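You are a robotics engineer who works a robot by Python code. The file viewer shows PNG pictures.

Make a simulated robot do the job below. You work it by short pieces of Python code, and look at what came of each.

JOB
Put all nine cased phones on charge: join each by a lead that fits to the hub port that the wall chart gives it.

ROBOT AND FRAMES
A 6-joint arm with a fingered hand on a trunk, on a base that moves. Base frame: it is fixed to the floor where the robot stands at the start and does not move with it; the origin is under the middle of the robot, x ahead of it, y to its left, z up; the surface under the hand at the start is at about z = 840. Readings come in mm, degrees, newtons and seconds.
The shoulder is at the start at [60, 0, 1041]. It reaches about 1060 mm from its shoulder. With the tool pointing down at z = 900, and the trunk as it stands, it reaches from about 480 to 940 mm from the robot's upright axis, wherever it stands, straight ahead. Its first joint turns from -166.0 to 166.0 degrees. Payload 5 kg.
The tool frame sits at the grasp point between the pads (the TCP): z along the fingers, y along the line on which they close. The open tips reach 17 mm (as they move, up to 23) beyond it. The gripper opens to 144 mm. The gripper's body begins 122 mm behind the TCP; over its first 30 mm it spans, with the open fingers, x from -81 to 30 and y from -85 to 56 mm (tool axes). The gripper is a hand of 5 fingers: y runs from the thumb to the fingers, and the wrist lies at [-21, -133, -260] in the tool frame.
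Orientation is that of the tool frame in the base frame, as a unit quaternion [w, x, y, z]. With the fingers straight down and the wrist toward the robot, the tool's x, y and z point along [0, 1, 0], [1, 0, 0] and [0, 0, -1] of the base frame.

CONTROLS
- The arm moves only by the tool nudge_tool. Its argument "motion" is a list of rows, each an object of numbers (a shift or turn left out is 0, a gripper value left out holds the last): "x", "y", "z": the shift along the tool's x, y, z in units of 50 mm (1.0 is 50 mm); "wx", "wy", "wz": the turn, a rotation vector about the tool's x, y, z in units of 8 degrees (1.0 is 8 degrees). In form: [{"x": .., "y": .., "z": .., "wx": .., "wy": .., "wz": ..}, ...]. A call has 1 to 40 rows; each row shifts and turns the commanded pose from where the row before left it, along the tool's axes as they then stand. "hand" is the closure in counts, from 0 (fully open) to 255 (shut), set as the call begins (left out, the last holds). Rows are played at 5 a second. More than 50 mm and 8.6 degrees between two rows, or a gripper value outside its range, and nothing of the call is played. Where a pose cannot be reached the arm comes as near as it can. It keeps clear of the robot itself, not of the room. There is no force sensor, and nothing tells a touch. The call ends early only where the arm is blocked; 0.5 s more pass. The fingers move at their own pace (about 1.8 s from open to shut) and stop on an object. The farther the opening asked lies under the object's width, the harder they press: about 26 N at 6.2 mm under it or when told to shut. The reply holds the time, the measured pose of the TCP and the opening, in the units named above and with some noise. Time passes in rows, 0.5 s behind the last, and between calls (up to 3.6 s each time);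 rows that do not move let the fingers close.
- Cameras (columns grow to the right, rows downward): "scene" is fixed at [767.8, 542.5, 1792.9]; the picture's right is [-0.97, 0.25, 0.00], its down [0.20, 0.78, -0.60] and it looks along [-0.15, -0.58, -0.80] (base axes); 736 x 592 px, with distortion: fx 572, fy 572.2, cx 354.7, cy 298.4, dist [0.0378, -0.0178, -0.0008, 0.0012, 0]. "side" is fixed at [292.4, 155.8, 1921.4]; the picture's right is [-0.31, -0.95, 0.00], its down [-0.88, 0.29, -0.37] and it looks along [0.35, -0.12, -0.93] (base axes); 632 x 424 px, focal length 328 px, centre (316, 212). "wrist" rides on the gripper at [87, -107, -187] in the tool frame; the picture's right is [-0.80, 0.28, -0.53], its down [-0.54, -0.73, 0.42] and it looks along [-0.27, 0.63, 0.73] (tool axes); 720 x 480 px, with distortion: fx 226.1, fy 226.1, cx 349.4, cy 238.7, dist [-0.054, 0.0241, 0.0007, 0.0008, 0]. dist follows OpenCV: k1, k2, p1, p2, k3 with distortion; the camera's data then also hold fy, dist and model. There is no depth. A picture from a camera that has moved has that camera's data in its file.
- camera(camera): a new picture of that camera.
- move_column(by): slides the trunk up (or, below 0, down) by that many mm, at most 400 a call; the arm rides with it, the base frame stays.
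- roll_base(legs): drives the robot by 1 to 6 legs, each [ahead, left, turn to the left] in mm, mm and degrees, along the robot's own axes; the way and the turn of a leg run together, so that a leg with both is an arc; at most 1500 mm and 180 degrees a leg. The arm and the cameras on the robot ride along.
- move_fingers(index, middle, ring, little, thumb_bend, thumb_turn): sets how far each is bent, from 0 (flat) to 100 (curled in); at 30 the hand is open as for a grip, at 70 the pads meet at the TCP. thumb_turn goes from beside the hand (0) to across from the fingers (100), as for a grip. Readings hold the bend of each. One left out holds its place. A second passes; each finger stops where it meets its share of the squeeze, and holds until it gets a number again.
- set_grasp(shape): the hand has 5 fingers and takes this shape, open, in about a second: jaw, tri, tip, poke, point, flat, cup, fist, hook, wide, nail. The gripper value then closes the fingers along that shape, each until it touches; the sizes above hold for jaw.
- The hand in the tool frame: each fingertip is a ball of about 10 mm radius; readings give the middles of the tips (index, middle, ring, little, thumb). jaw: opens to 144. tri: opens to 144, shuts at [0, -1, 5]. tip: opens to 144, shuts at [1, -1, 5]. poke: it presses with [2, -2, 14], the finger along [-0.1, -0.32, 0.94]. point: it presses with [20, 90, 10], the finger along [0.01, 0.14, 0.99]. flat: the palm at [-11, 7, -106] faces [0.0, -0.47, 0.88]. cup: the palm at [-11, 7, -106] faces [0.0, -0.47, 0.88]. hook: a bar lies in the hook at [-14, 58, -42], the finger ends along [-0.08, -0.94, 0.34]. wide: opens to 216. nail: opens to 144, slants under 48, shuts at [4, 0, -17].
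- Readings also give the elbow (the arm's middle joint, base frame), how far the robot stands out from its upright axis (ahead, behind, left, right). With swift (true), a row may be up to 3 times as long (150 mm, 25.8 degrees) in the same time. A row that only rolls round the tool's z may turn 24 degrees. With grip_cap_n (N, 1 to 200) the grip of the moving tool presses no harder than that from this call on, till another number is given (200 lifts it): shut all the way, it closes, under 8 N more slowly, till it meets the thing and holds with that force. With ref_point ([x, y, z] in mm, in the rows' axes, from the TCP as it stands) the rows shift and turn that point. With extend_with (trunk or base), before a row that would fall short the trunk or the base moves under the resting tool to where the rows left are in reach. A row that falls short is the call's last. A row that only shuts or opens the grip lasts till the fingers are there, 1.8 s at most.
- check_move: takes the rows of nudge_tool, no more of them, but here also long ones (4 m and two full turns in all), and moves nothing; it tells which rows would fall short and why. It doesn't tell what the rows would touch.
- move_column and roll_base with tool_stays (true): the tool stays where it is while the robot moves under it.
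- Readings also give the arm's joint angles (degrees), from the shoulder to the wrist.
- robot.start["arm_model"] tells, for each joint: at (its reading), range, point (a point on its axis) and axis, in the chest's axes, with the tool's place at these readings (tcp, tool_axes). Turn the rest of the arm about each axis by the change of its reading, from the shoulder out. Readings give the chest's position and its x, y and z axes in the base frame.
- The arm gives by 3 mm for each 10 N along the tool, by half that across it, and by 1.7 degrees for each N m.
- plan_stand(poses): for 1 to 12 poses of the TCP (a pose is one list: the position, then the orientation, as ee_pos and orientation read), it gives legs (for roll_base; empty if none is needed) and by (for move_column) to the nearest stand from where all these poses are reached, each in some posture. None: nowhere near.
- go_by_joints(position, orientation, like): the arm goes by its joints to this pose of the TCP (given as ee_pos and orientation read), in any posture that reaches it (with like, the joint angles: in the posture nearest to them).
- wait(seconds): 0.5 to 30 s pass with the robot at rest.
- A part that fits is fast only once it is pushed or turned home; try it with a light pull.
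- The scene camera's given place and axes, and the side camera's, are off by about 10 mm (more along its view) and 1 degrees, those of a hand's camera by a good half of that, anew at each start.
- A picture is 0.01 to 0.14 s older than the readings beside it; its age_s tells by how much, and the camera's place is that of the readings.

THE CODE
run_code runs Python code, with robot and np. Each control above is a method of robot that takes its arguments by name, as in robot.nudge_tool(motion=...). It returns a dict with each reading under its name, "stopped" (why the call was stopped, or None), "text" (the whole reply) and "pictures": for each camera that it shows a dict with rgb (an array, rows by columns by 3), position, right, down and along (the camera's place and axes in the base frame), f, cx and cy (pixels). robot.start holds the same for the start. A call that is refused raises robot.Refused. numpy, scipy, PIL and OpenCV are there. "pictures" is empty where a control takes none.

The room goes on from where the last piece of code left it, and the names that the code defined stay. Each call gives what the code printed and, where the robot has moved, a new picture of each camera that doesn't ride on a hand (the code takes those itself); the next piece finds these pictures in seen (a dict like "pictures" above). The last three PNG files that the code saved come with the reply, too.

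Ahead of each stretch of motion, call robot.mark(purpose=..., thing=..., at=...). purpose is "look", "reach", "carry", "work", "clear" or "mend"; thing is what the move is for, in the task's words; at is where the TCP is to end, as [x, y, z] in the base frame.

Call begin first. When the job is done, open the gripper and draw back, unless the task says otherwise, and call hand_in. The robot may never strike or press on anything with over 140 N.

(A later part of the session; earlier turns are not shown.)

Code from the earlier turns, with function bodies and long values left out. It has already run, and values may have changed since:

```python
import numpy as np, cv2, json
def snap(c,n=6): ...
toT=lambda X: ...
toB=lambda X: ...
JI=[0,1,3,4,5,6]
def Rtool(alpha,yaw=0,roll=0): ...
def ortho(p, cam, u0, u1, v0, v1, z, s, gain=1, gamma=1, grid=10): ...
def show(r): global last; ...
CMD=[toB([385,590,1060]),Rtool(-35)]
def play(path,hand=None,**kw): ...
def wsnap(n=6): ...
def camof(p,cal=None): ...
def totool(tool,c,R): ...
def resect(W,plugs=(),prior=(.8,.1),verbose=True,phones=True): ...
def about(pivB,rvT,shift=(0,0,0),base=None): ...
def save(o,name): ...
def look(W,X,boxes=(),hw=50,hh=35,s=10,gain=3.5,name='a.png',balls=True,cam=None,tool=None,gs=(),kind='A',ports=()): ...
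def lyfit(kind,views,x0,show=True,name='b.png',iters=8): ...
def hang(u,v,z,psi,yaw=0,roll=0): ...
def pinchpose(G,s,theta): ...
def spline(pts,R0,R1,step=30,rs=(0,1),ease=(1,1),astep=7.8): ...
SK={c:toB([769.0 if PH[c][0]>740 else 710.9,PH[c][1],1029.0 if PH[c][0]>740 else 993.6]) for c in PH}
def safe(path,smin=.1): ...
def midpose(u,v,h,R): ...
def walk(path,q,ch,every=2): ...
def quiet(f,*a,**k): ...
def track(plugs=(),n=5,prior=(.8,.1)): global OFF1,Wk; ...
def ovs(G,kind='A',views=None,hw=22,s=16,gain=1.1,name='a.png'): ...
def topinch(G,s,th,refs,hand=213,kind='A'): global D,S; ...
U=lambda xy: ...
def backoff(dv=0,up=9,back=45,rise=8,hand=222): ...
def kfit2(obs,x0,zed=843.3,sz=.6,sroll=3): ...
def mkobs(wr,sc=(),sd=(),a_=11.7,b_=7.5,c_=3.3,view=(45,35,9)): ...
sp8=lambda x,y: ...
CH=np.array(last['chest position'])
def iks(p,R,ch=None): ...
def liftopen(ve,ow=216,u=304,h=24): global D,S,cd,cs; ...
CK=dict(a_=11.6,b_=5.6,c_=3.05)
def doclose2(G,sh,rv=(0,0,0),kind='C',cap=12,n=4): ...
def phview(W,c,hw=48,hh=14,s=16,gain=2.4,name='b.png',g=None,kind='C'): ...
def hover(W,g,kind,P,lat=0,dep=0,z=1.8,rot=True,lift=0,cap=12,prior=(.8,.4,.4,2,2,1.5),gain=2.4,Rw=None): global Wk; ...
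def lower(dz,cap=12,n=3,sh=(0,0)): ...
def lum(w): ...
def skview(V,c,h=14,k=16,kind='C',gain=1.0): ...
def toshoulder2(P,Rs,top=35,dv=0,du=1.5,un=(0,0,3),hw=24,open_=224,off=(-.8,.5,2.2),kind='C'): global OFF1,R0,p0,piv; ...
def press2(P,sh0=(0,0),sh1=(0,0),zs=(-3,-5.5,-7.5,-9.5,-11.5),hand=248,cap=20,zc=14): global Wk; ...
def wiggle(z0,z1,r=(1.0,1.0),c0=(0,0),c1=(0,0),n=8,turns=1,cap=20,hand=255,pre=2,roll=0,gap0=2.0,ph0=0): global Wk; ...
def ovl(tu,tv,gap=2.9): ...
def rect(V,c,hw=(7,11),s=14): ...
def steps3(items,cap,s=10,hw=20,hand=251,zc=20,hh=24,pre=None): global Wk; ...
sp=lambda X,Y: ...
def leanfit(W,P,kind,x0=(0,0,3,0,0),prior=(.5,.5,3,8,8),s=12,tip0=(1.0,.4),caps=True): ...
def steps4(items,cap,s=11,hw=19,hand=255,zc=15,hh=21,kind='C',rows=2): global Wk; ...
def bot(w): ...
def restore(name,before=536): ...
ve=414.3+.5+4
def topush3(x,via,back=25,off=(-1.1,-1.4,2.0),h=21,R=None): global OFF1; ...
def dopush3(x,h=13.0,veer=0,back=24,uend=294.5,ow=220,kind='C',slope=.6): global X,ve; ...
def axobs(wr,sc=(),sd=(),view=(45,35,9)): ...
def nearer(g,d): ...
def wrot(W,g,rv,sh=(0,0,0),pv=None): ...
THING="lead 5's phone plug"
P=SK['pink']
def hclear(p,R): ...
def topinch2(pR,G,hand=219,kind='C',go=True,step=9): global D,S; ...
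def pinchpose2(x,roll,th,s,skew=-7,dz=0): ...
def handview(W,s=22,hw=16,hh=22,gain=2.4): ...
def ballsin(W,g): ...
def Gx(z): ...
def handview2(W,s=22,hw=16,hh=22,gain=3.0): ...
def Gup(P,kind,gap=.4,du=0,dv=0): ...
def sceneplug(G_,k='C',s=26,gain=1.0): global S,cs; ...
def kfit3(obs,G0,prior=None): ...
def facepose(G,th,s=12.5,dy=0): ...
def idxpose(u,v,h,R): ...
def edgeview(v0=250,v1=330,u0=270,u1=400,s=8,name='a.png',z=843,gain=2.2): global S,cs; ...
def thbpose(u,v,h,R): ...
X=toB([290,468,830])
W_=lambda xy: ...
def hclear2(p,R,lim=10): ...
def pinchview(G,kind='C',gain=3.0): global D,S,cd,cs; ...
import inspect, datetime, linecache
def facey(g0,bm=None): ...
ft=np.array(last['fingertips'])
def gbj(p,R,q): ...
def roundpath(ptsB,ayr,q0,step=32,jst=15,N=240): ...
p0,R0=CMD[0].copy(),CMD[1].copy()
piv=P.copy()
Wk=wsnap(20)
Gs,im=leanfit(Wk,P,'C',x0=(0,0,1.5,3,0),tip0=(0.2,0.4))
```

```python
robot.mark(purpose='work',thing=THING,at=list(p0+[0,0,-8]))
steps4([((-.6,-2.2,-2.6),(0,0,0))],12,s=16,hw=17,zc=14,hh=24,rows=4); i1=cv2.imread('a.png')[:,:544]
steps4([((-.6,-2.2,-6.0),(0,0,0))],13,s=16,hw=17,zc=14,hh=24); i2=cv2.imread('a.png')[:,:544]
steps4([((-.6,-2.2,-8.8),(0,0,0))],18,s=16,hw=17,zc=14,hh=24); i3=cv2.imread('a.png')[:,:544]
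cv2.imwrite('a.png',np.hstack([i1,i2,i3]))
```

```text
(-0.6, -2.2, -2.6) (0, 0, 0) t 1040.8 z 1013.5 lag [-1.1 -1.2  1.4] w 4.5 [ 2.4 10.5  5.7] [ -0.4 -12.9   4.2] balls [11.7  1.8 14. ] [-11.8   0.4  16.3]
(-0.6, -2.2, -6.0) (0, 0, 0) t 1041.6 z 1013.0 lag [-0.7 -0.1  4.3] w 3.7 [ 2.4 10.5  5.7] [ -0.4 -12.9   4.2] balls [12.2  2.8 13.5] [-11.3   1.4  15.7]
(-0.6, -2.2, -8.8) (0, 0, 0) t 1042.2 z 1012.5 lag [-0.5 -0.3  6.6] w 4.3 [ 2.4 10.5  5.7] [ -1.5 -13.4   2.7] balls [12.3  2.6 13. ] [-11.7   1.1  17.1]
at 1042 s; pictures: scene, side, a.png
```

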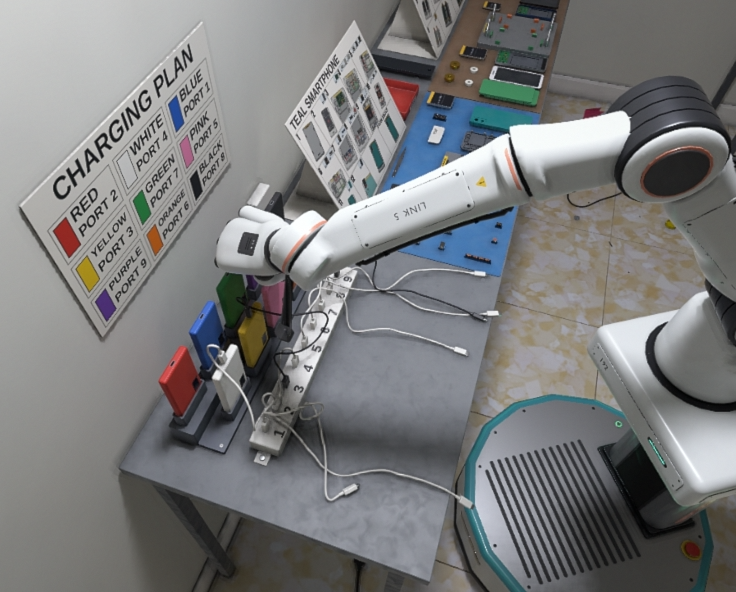

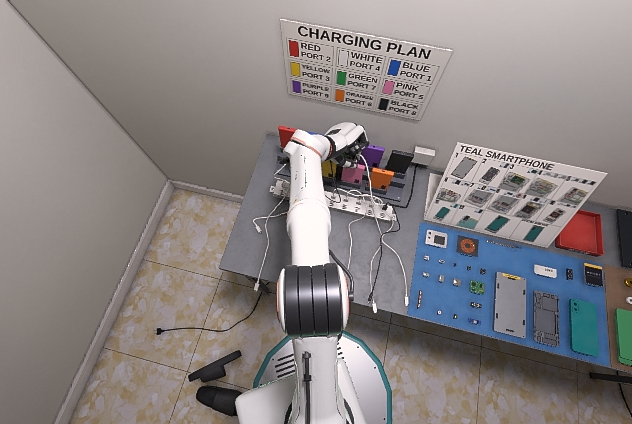

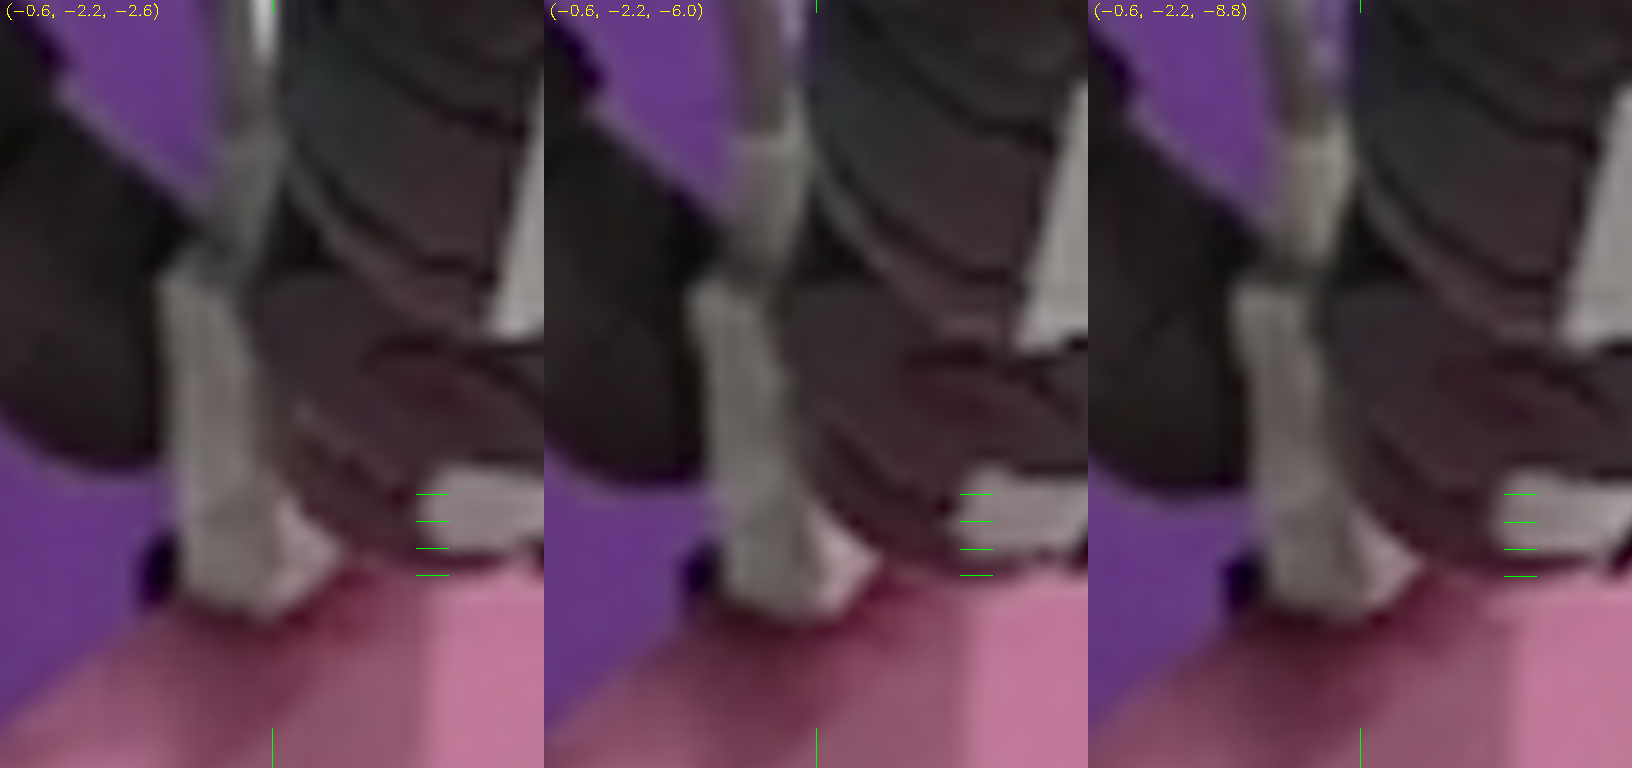

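```python
steps4([((-1.8,-3.2,-10.3),(0,0,0)),((-2.0,-3.6,-12.0),(0,0,0)),((-2.0,-3.6,-13.6),(0,0,0))],19,s=16,hw=17,zc=14,hh=24)
```

```text
(-1.8, -3.2, -10.3) (0, 0, 0) t 1042.7 z 1012.5 lag [ 0.6 -0.2  8.1] w 4.8 [ 5.8 10.6  6. ] [  0.1 -11.9   2.8] balls [12.4  4.4 11. ] [-10.3   1.4  16.1]
(-2.0, -3.6, -12.0) (0, 0, 0) t 1043.3 z 1011.7 lag [0.8 0.5 9. ] w 5.3 [ 3.4 10.   6.3] [ -1.5 -12.    2.9] balls [11.8  2.6 11.2] [-10.4   0.4  16. ]
(-2.0, -3.6, -13.6) (0, 0, 0) t 1043.8 z 1011.5 lag [ 0.7  0.5 10.4] w 4.6 [ 3.4 10.   6.3] [ -1.5 -12.    2.9] balls [11.6  2.6 11. ] [-10.5   0.4  15.9]
at 1044 s; pictures: scene, side, a.png
```

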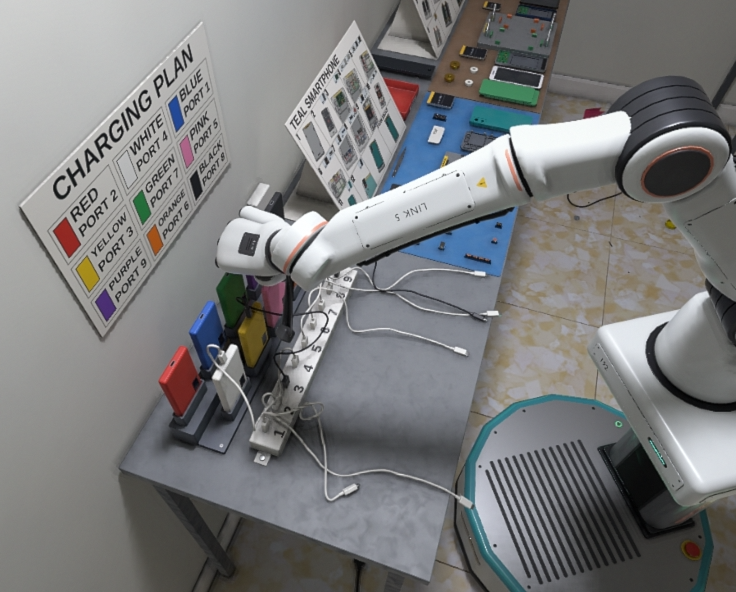

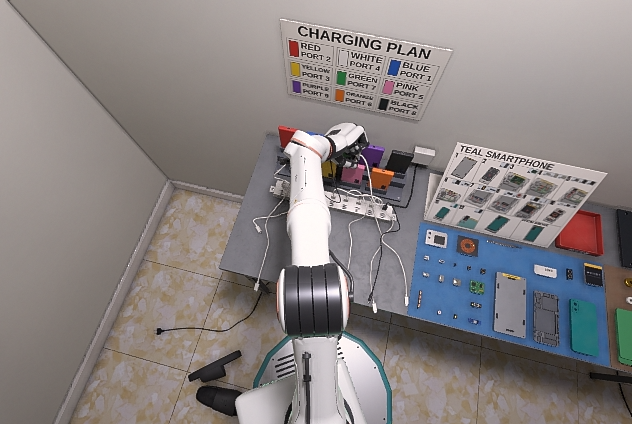

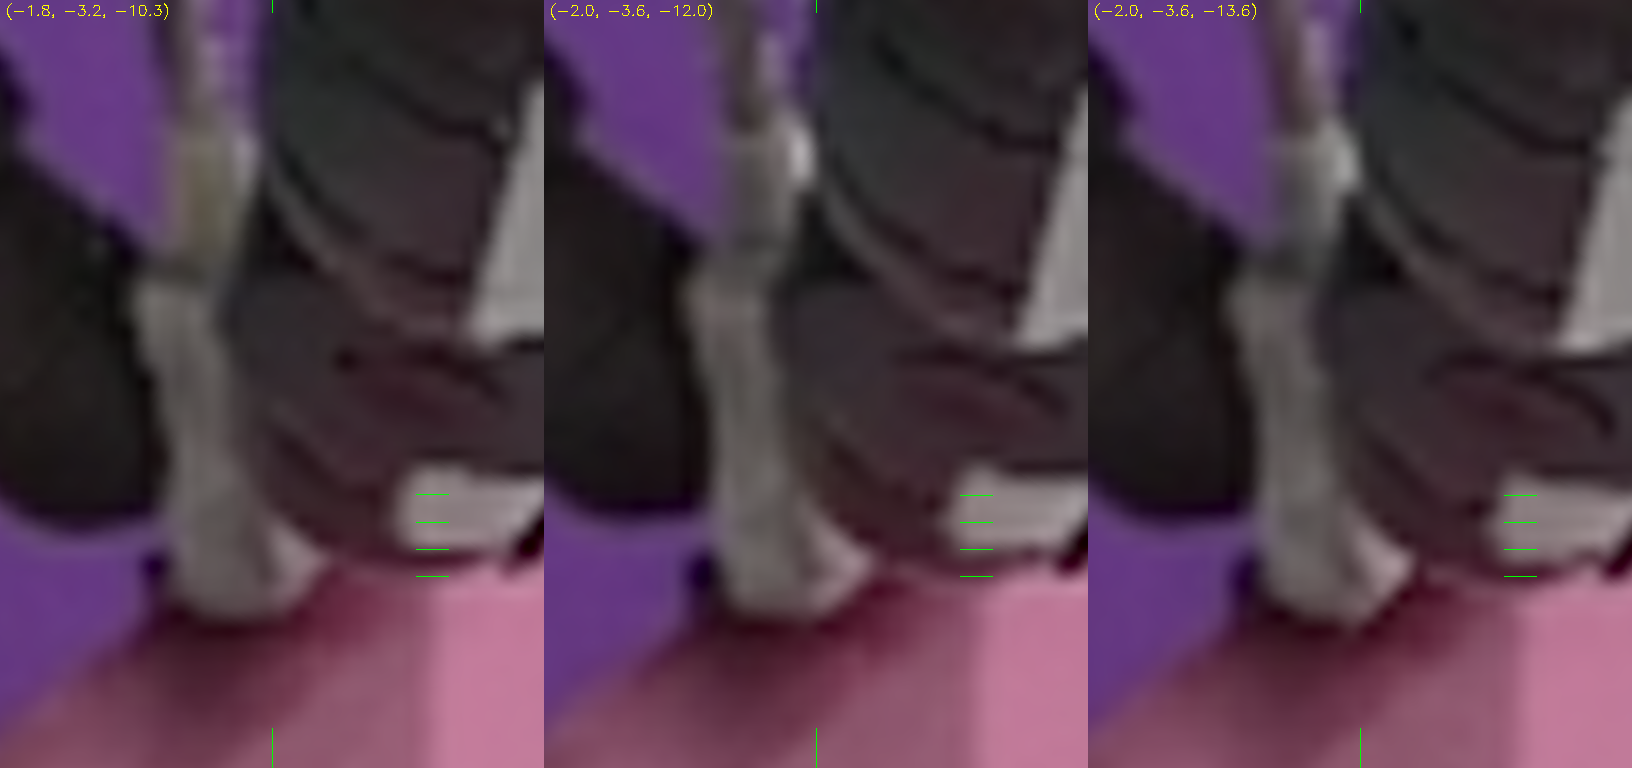

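```python
robot.mark(purpose='clear',thing=THING,at=list(p0+[0,0,2]))
quiet(play,[about(piv,(0,0,0),(-1.8,-3.2,-6),(p0,R0))],hand=224,grip_cap_n=13)
steps4([((-.8,-2.9,-1),(0,0,0))],13,s=16,hw=17,zc=14,hh=24,hand=224)
Wk=wsnap(20); resect(Wk)
Gs,im=leanfit(Wk,P,'C',x0=(0,0,.5,1,0),tip0=(0.0,0.2)); save(im,'b.png')
look(Wk,P+[0,0,13],hw=17,hh=24,s=18,gain=2.6,gs=[totool(Wk['tool'],*Gs)],tool=Wk['tool'],cam=Wk['camr'],ports=[P],name='a.png',kind='C',balls=False)
S=snap('scene',12); cs=camof(S); D=snap('side',12); cd=camof(D)
save(np.hstack([ortho(S,cs,280,480,150,330,844,5,gain=1.2),ortho(D,cd,280,480,150,330,844,5,gain=1.0)]),'c.png'); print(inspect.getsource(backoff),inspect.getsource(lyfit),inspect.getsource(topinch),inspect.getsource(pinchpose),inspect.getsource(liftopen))
```

```text
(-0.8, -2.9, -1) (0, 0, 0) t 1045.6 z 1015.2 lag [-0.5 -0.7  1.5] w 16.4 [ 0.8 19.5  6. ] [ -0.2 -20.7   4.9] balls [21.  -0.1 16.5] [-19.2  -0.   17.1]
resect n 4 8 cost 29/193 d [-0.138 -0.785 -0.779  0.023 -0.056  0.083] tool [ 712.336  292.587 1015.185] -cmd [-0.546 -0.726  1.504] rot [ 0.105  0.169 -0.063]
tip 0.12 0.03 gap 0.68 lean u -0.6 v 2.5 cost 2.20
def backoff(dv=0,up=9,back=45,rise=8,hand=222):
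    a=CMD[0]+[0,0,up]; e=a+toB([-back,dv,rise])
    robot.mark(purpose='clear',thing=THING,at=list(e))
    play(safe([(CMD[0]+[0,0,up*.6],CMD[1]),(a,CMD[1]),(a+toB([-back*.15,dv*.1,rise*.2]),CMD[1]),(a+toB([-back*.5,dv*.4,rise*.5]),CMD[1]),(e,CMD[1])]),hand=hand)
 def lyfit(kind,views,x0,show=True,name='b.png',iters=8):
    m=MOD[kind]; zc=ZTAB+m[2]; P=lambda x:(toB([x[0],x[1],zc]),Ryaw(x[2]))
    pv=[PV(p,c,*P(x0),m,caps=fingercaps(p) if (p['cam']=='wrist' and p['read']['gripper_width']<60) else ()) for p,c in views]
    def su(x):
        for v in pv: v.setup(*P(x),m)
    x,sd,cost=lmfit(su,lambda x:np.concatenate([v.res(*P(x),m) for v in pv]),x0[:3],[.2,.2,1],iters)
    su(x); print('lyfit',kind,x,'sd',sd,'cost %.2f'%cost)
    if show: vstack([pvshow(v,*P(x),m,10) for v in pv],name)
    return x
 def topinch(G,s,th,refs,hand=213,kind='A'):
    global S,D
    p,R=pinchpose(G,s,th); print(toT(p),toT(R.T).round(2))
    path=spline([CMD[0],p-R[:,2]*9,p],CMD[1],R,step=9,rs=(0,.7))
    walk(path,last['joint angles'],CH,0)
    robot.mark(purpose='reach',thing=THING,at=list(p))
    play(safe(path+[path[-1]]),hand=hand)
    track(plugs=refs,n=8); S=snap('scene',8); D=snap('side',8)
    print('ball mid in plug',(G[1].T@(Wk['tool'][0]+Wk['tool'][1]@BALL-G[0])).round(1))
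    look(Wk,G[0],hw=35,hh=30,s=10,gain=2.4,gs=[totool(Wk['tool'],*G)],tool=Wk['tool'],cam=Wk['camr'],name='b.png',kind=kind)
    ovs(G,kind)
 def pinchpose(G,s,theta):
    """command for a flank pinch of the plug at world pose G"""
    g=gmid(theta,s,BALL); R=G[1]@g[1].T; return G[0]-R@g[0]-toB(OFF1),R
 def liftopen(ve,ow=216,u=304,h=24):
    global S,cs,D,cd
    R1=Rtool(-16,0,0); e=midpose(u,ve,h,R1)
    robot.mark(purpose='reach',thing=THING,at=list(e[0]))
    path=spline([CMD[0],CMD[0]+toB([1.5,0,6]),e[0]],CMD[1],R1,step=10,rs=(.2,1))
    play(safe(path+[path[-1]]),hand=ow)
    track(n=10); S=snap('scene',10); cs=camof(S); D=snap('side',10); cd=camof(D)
at 1046 s; pictures: scene, side, b.png, a.png, c.png
```

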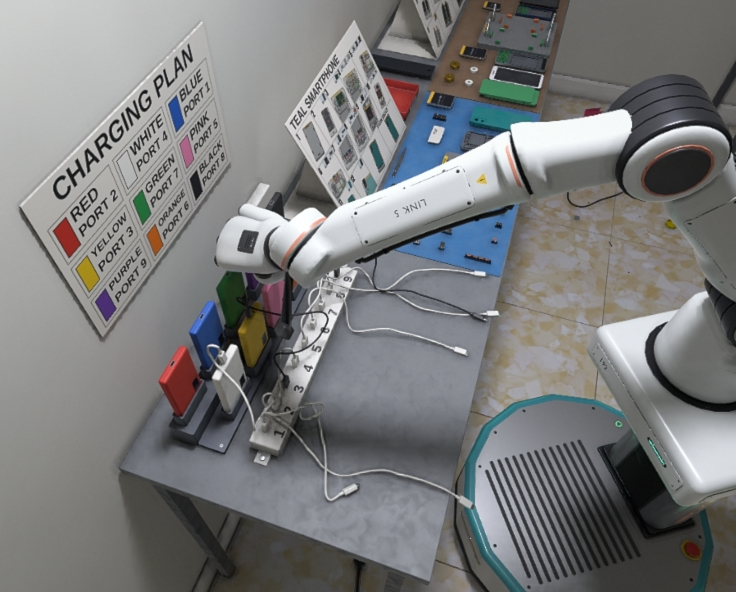

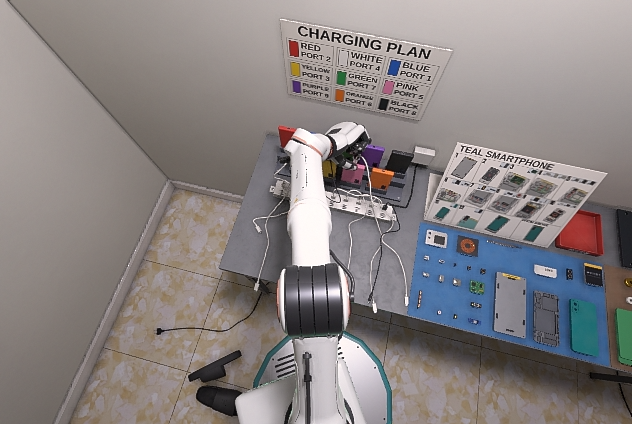

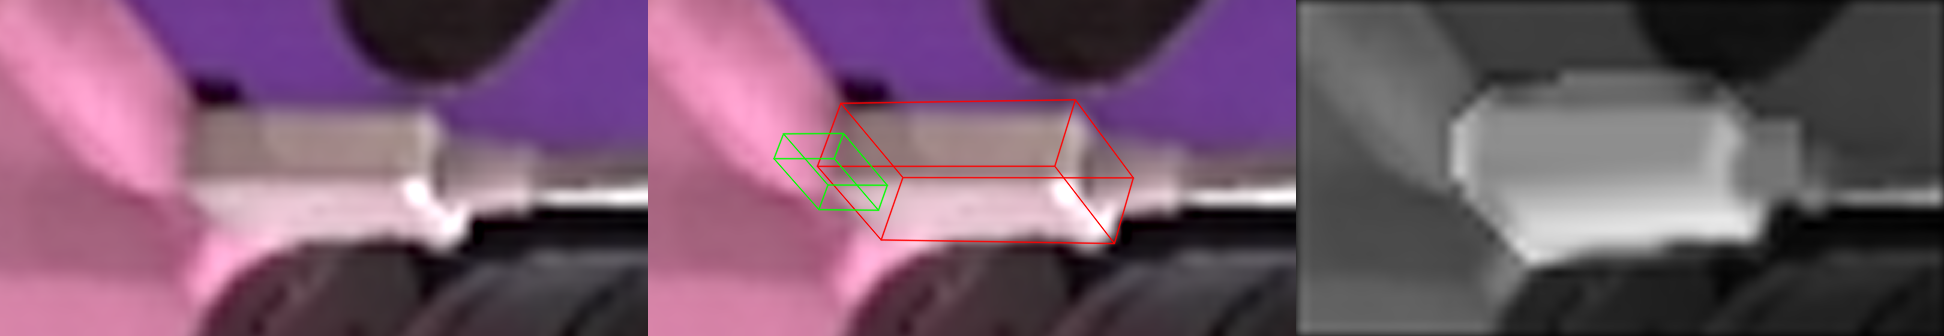

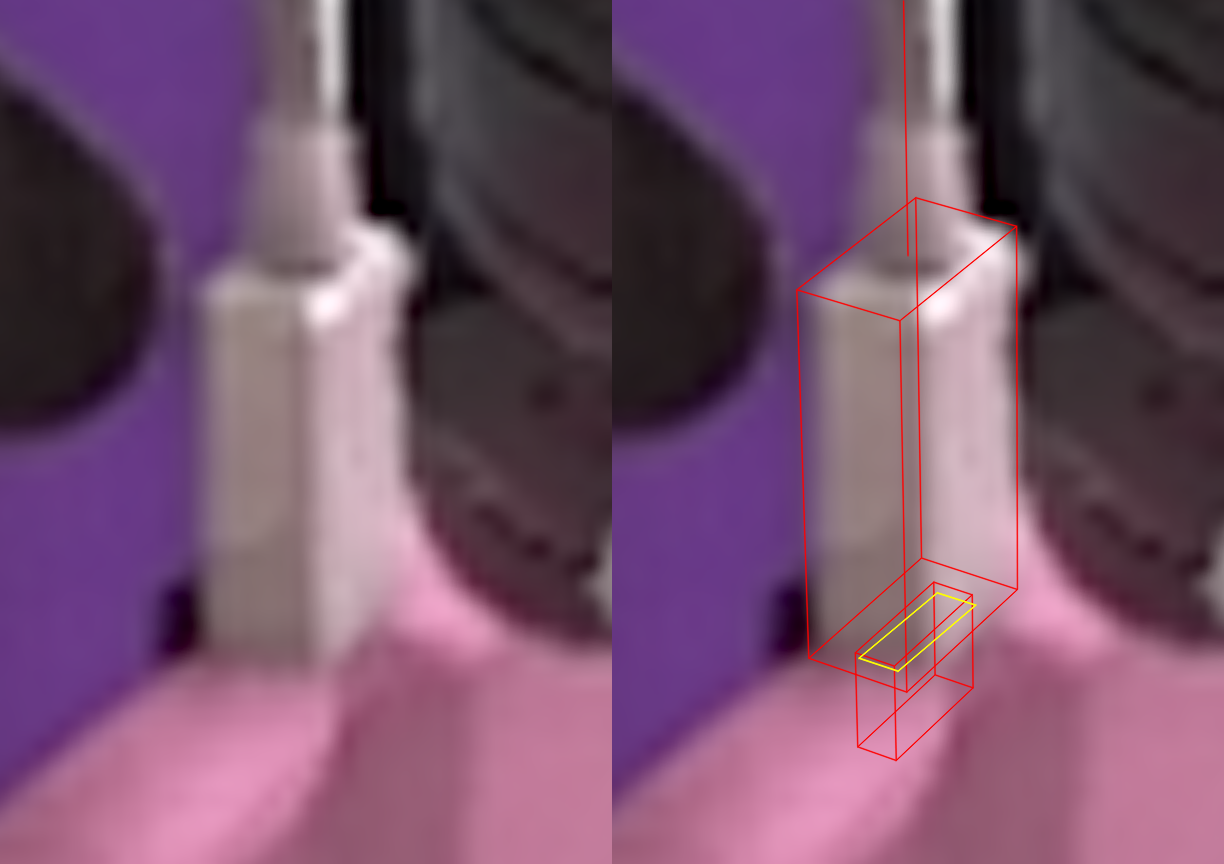

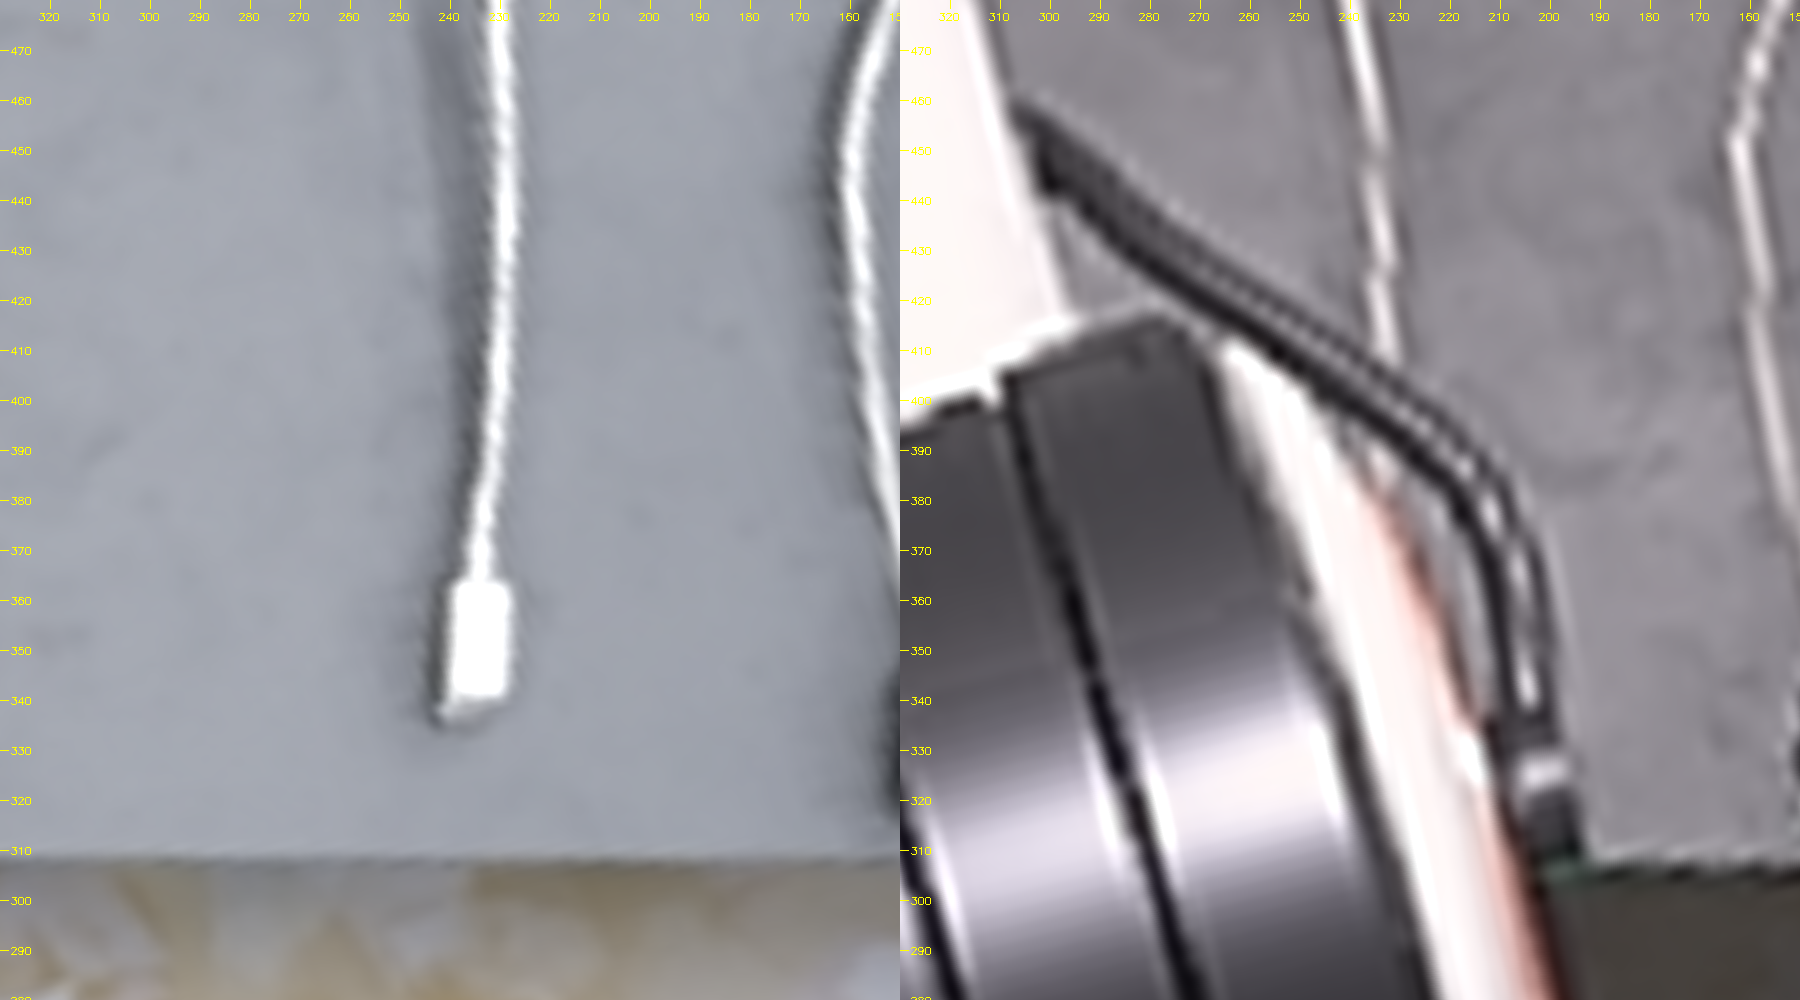

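```python
x=lyfit('C',[(S,cs)],[352,235,-2])
Rp=Rtool(-8,x[2]*.7,-4); OFF1=np.array([-1.1,-1.4,2.0])
e=midpose(x[0]+25,x[1]+25*np.tan(np.radians(x[2])),21,Rp)
c0=CMD[0].copy(); R_=CMD[1].copy()
pre=spline([c0,c0+toB([0,14,10]),c0+toB([-2,32,45]),c0+toB([-14,40,95])],R_,R_,step=22,ease=(1,0))
q1=walk(pre,last['joint angles'],CH,0)
for mid in [(35,-50,19),(30,-45,22),(25,-45,25)]:
    pth,sm,lo,hi,qe=roundpath([pre[-1][0],toB([560,300,1125]),toB([420,250,960])],[R_,Rtool(*mid),Rtool(0,-12,2)],q1,N=140)
    print(mid,len(pth),round(sm,3),lo,hi,qe[JI].round())
    if sm>.1 and qe[4]<0 and qe[4]>-160: break
post=spline([pth[-1][0],e[0]+toB([10,0,26]),e[0]],pth[-1][1],Rp,step=34,ease=(0,1))
path=pre+pth+post; print(len(path))
walk(path,last['joint angles'],CH,0); safe(path,smin=.09)
THING="lead 6's phone plug"; P=SK['orange']
robot.mark(purpose='clear',thing="lead 5's phone plug",at=list(pre[-1][0]))
play(pre,hand=222)
robot.mark(purpose='reach',thing=THING,at=list(e[0]))
play(pth+post+[post[-1]],hand=251,grip_cap_n=8)
track(n=8)
ft=np.array(Wk['read']['fingertips']); print('balls',toT(Wk['tool'][0]+Wk['tool'][1]@ft[0]),toT(Wk['tool'][0]+Wk['tool'][1]@ft[4]))
x=lyfit('C',[(S,cs),(Wk,Wk['camr'])],x)
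```

```text
lyfit C [352.213 236.267  -4.299] sd [0.068 0.032 0.26 ] cost 1.91
  min {'slab': 164, 'leg': 381, 'slip': 1053, 'hub': 147, 'ph': 5, 'wall': 73, 'ph2': -2, 'cords': 121, 'base': 844, 'floor': 1025}
(35, -50, 19) 24 0.094 [  12.   -8.   78. -113.  -67. -125.] [ 49.  32. 138. 144. -17.  71.] [  49.   17.  121. -113.  -67.   71.]
(30, -45, 22) 24 0.072 [  12.   -5.   78. -113.  -67. -126.] [ 49.  32. 135. 144. -12.  71.] [  49.   17.  121. -113.  -67.   71.]
(25, -45, 25) 24 0.054 [  12.   -4.   78. -113.  -67. -126.] [ 49.  32. 134. 144.  -9.  71.] [  49.   17.  121. -113.  -67.   71.]
34
  min {'slab': 9, 'leg': 311, 'slip': 885, 'hub': 137, 'ph': 5, 'wall': 73, 'ph2': -2, 'cords': 121, 'base': 565, 'floor': 873}
   rows 34 jstep 15 smin 0.06 [  12.   -3.   79. -123.  -66. -126.] [ 49.  38. 134. 143.  -9.  71.] cam z 1069
Traceback (most recent call last):
  File "code698", line 13, in <module>
    walk(path,last['joint angles'],CH,0); safe(path,smin=.09)
                                          ~~~~^^^^^^^^^^^^^^^
  File "code235", line 11, in safe
    assert sm>smin,'singular'
           ^^^^^^^
AssertionError: singular
at 1046 s; pictures: b.png
```

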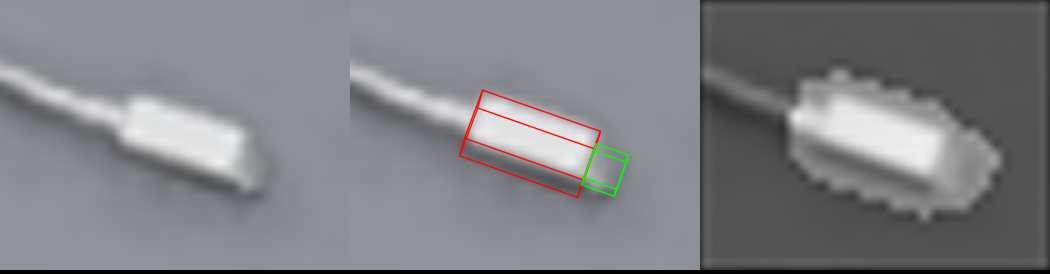

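```python
best=None
for mid in [(38,-52,19),(42,-55,18),(40,-50,22),(45,-55,22)]:
    r_=roundpath([pre[-1][0],toB([560,300,1125]),toB([420,250,960])],[R_,Rtool(*mid),Rtool(0,-12,2)],q1,N=120)
    print(mid,len(r_[0]),round(r_[1],3),r_[2],r_[3])
    if r_[1]>.105 and -160<r_[4][4]<0 and r_[3][3]<155: best=r_; break
pth=best[0]
post=spline([pth[-1][0],e[0]+toB([10,0,26]),e[0]],pth[-1][1],Rp,step=34,ease=(0,1))
path=pre+pth+post
walk(path,last['joint angles'],CH,0); safe(path,smin=.09)
THING="lead 6's phone plug"; P=SK['orange']
robot.mark(purpose='clear',thing="lead 5's phone plug",at=list(pre[-1][0]))
play(pre,hand=222)
robot.mark(purpose='reach',thing=THING,at=list(e[0]))
play(pth+post+[post[-1]],hand=251,grip_cap_n=8)
track(n=8)
ft=np.array(Wk['read']['fingertips']); print('balls',toT(Wk['tool'][0]+Wk['tool'][1]@ft[0]),toT(Wk['tool'][0]+Wk['tool'][1]@ft[4]))
x=lyfit('C',[(S,cs),(Wk,Wk['camr'])],x)
```

```text
(38, -52, 19) 23 0.099 [  12.   -8.   78. -113.  -67. -125.] [ 49.  32. 139. 144. -18.  71.]
(42, -55, 18) 24 0.087 [  11.   -9.   78. -113.  -67. -125.] [ 49.  32. 140. 144. -16.  71.]
(40, -50, 22) 23 0.135 [  12.   -8.   78. -113.  -67. -125.] [ 49.  32. 141. 144. -25.  71.]
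  min {'slab': 9, 'leg': 311, 'slip': 885, 'hub': 137, 'ph': 5, 'wall': 73, 'ph2': -2, 'cords': 121, 'base': 565, 'floor': 873}
   rows 33 jstep 15 smin 0.14 [  12.   -8.   79. -123.  -66. -125.] [ 49.  38. 141. 143. -26.  71.] cam z 1069
t 1047.3 T [ 699.     331.725 1110.6  ] alpha 1.1 y [ 1.    -0.006  0.022] w 16.4 stop None q [11.8, 31.9, 0.0, 78.7, 143.7, -59.6, -125.5] chest [51.4, 203.2, 1169.7]
   n 6 cmd [ 698.882  333.313 1108.681] meas-cmd [ 0.118 -1.587  1.919] rot [0.035 0.071 0.051] tips [0.8, 19.5, 6.0] [-0.2, -20.7, 4.9]
t 1053.1 T [379.778 237.363 864.6  ] alpha -8.3 y [ 0.053  0.996 -0.065] w 0.0 stop None q [47.0, 30.0, 0.0, 117.8, -123.2, -63.4, 68.9] chest [49.1, 201.8, 1169.2]
   n 28 cmd [379.544 237.049 864.603] meas-cmd [ 0.234  0.314 -0.003] rot [ 0.291  0.067 -0.061] tips [3.1, 7.1, 6.0] [0.0, -9.1, 3.3]
resect n 17 3 cost 32/89 d [ 1.193 -0.812 -0.072  0.019 -0.065  0.015] tool [379.661 235.214 866.364] -cmd [ 0.116 -1.836  1.761] rot [ 0.233  0.184 -0.03 ]
balls [376.097 242.134 860.411] [378.7   225.956 863.704]
lyfit C [353.297 237.289  -2.956] sd [0.02  0.014 0.101] cost 2.31
at 1053 s; pictures: scene, side, b.png
```

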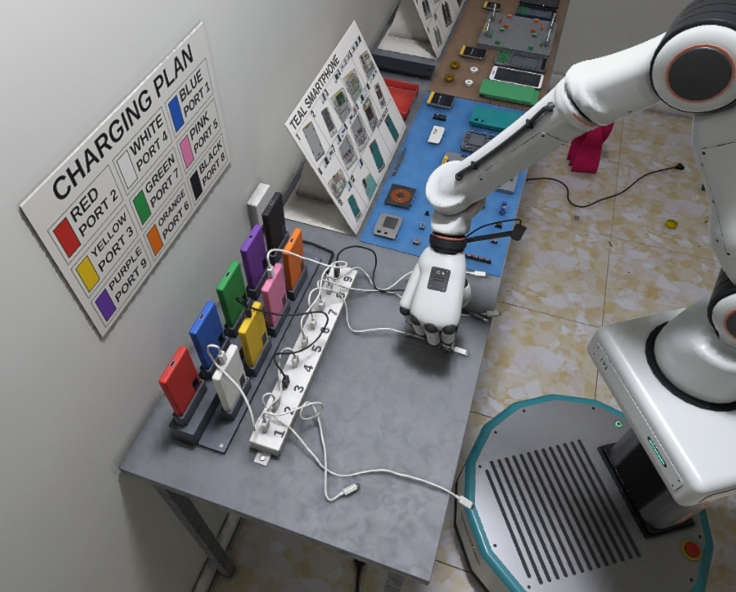

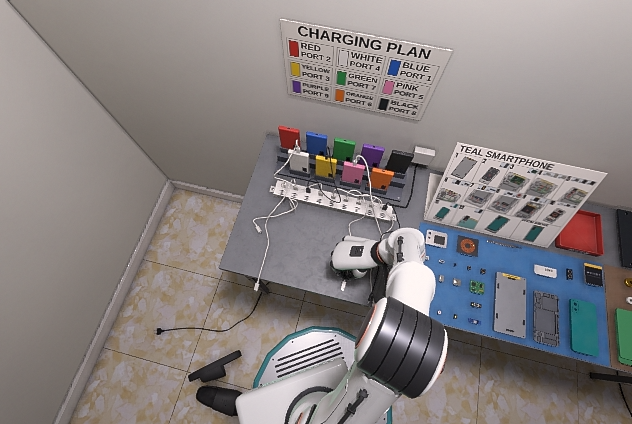

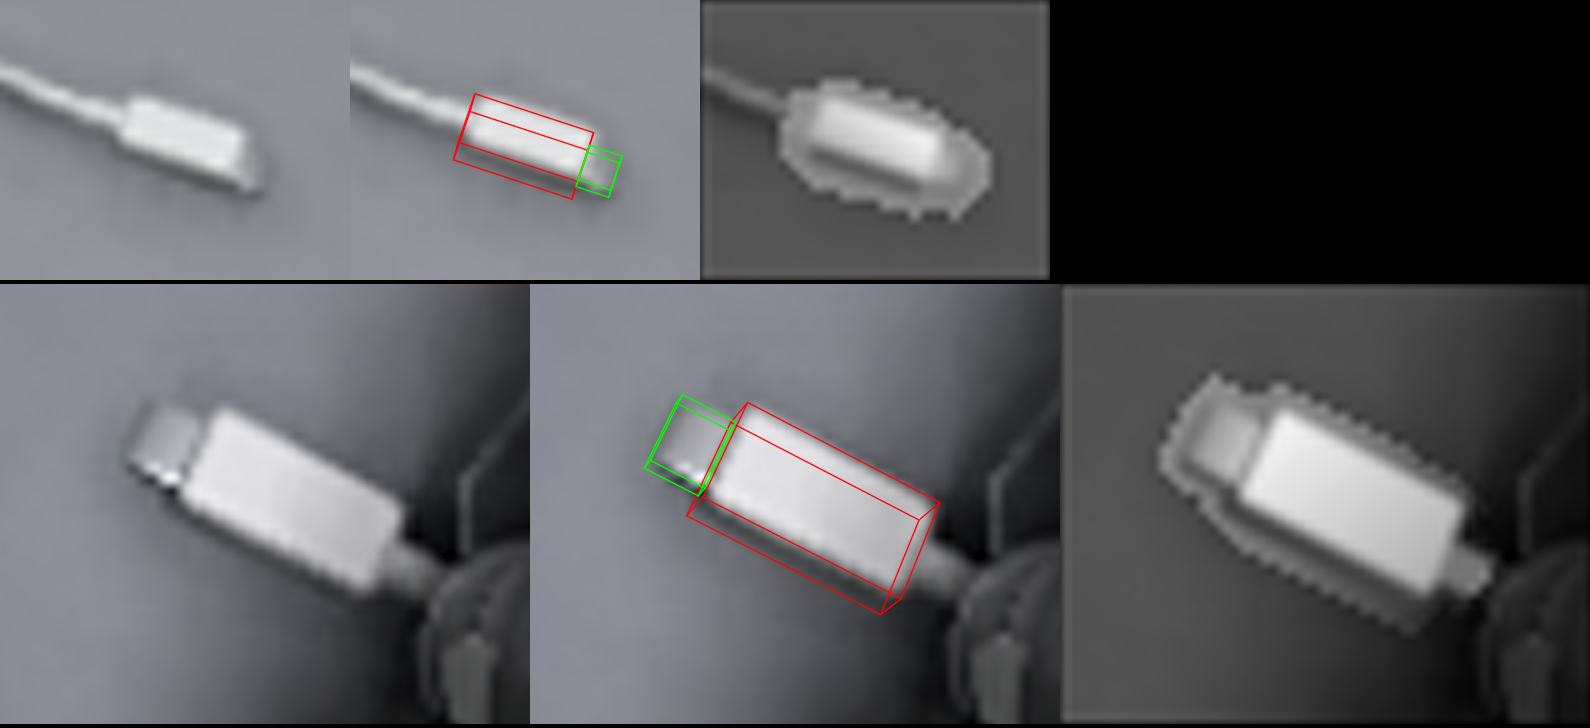

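```python
def dopush4(x,uc=298.5,h=13.0,back=24,kind='C',ow=219,slope=.6,mid=329):
    global X,ve,xp
    ya=x[2]*.7; t=np.tan(np.radians(x[2])); u0=x[0]+back; Rp=Rtool(-8,ya,-4)
    vv=lambda u:(x[1]+(u-x[0])*t if u>x[0] else x[1]+(u-x[0])*t*slope)
    pts=[(u0,16.5),(u0,h)]+[(u,h) for u in np.linspace(u0,mid,max(2,int((u0-mid)/11)+2))[1:]]
    path=[midpose(u,vv(u),hh,Rp) for u,hh in pts]
    robot.mark(purpose='work',thing=THING,at=list(path[-1][0]))
    play(safe(path),hand=251,grip_cap_n=8); track(n=8)
    xp=lyfit(kind,[(Wk,Wk['camr'])],[mid-19,vv(mid-19),x[2]],name='c.png'); xp=lyfit(kind,[(Wk,Wk['camr'])],xp,name='c.png')
    d=np.clip(xp[0]-uc,6,16); print('rest',d)
    play(safe([midpose(u,vv(u),h,Rp) for u in (mid-d*.55,mid-d)]),hand=251,grip_cap_n=8)
    ve=xp[1]-d*np.tan(np.radians(xp[2])); liftopen(ve,ow=ow,u=308,h=26)
    G=hang(uc,ve,843,5,xp[2],0); X=G[0]; ovs(G,kind)
    look(Wk,X,hw=40,hh=32,s=11,gain=2.0,gs=[totool(Wk['tool'],*G)],tool=Wk['tool'],cam=Wk['camr'],name='b.png',kind=kind)
    return G
G=dopush4(x); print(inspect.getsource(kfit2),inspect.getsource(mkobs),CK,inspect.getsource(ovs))
```

```text
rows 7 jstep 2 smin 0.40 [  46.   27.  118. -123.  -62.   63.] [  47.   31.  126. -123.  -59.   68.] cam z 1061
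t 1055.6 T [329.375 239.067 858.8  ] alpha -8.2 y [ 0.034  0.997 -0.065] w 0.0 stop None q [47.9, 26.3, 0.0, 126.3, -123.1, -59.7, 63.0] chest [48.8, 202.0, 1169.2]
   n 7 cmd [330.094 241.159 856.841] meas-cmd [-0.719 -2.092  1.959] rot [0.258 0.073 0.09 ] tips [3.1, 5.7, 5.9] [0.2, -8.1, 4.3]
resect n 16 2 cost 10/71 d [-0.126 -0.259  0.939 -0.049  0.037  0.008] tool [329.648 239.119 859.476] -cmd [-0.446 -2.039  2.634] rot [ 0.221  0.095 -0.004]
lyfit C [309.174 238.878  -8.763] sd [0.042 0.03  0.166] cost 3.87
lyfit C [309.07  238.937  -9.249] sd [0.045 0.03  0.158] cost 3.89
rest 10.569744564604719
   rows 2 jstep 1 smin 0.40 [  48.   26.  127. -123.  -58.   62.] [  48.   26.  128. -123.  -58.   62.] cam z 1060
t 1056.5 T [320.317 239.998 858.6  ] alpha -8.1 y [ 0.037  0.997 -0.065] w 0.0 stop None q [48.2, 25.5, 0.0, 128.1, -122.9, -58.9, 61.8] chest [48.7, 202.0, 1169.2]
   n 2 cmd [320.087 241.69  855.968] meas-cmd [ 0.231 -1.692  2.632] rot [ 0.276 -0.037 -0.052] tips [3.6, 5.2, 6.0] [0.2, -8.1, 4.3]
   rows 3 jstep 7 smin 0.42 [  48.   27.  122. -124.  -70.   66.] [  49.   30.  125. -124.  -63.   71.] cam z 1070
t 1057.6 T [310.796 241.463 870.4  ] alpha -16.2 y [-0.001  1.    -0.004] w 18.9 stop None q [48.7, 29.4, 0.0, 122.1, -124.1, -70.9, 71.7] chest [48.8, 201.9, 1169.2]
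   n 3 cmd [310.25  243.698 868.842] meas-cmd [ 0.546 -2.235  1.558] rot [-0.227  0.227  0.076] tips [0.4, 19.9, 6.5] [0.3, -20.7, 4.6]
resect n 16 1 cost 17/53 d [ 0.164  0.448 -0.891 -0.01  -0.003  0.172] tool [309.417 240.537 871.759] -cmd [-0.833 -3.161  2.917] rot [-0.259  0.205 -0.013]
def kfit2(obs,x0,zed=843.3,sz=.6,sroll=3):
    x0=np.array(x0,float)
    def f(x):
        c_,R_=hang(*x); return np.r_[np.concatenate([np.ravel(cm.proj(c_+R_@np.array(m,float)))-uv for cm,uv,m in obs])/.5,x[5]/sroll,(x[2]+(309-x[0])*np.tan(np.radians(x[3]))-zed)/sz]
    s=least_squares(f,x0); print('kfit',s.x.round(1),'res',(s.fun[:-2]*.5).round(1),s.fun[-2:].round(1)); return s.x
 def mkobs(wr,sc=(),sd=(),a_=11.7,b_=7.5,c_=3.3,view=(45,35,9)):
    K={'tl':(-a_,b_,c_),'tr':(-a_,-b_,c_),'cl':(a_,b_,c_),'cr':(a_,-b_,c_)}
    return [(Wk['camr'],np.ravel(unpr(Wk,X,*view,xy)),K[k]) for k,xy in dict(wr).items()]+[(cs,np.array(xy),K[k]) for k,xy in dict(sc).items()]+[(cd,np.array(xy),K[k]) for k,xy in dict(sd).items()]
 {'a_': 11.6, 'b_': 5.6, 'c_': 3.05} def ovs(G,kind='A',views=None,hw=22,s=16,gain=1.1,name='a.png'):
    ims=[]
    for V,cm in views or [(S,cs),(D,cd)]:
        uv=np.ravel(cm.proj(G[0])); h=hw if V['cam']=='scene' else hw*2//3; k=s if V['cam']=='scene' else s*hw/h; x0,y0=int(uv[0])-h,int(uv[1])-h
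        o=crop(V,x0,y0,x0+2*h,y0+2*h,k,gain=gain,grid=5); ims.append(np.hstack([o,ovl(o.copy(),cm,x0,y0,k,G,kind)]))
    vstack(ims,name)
at 1058 s; pictures: scene, side, c.png, a.png, b.png
```

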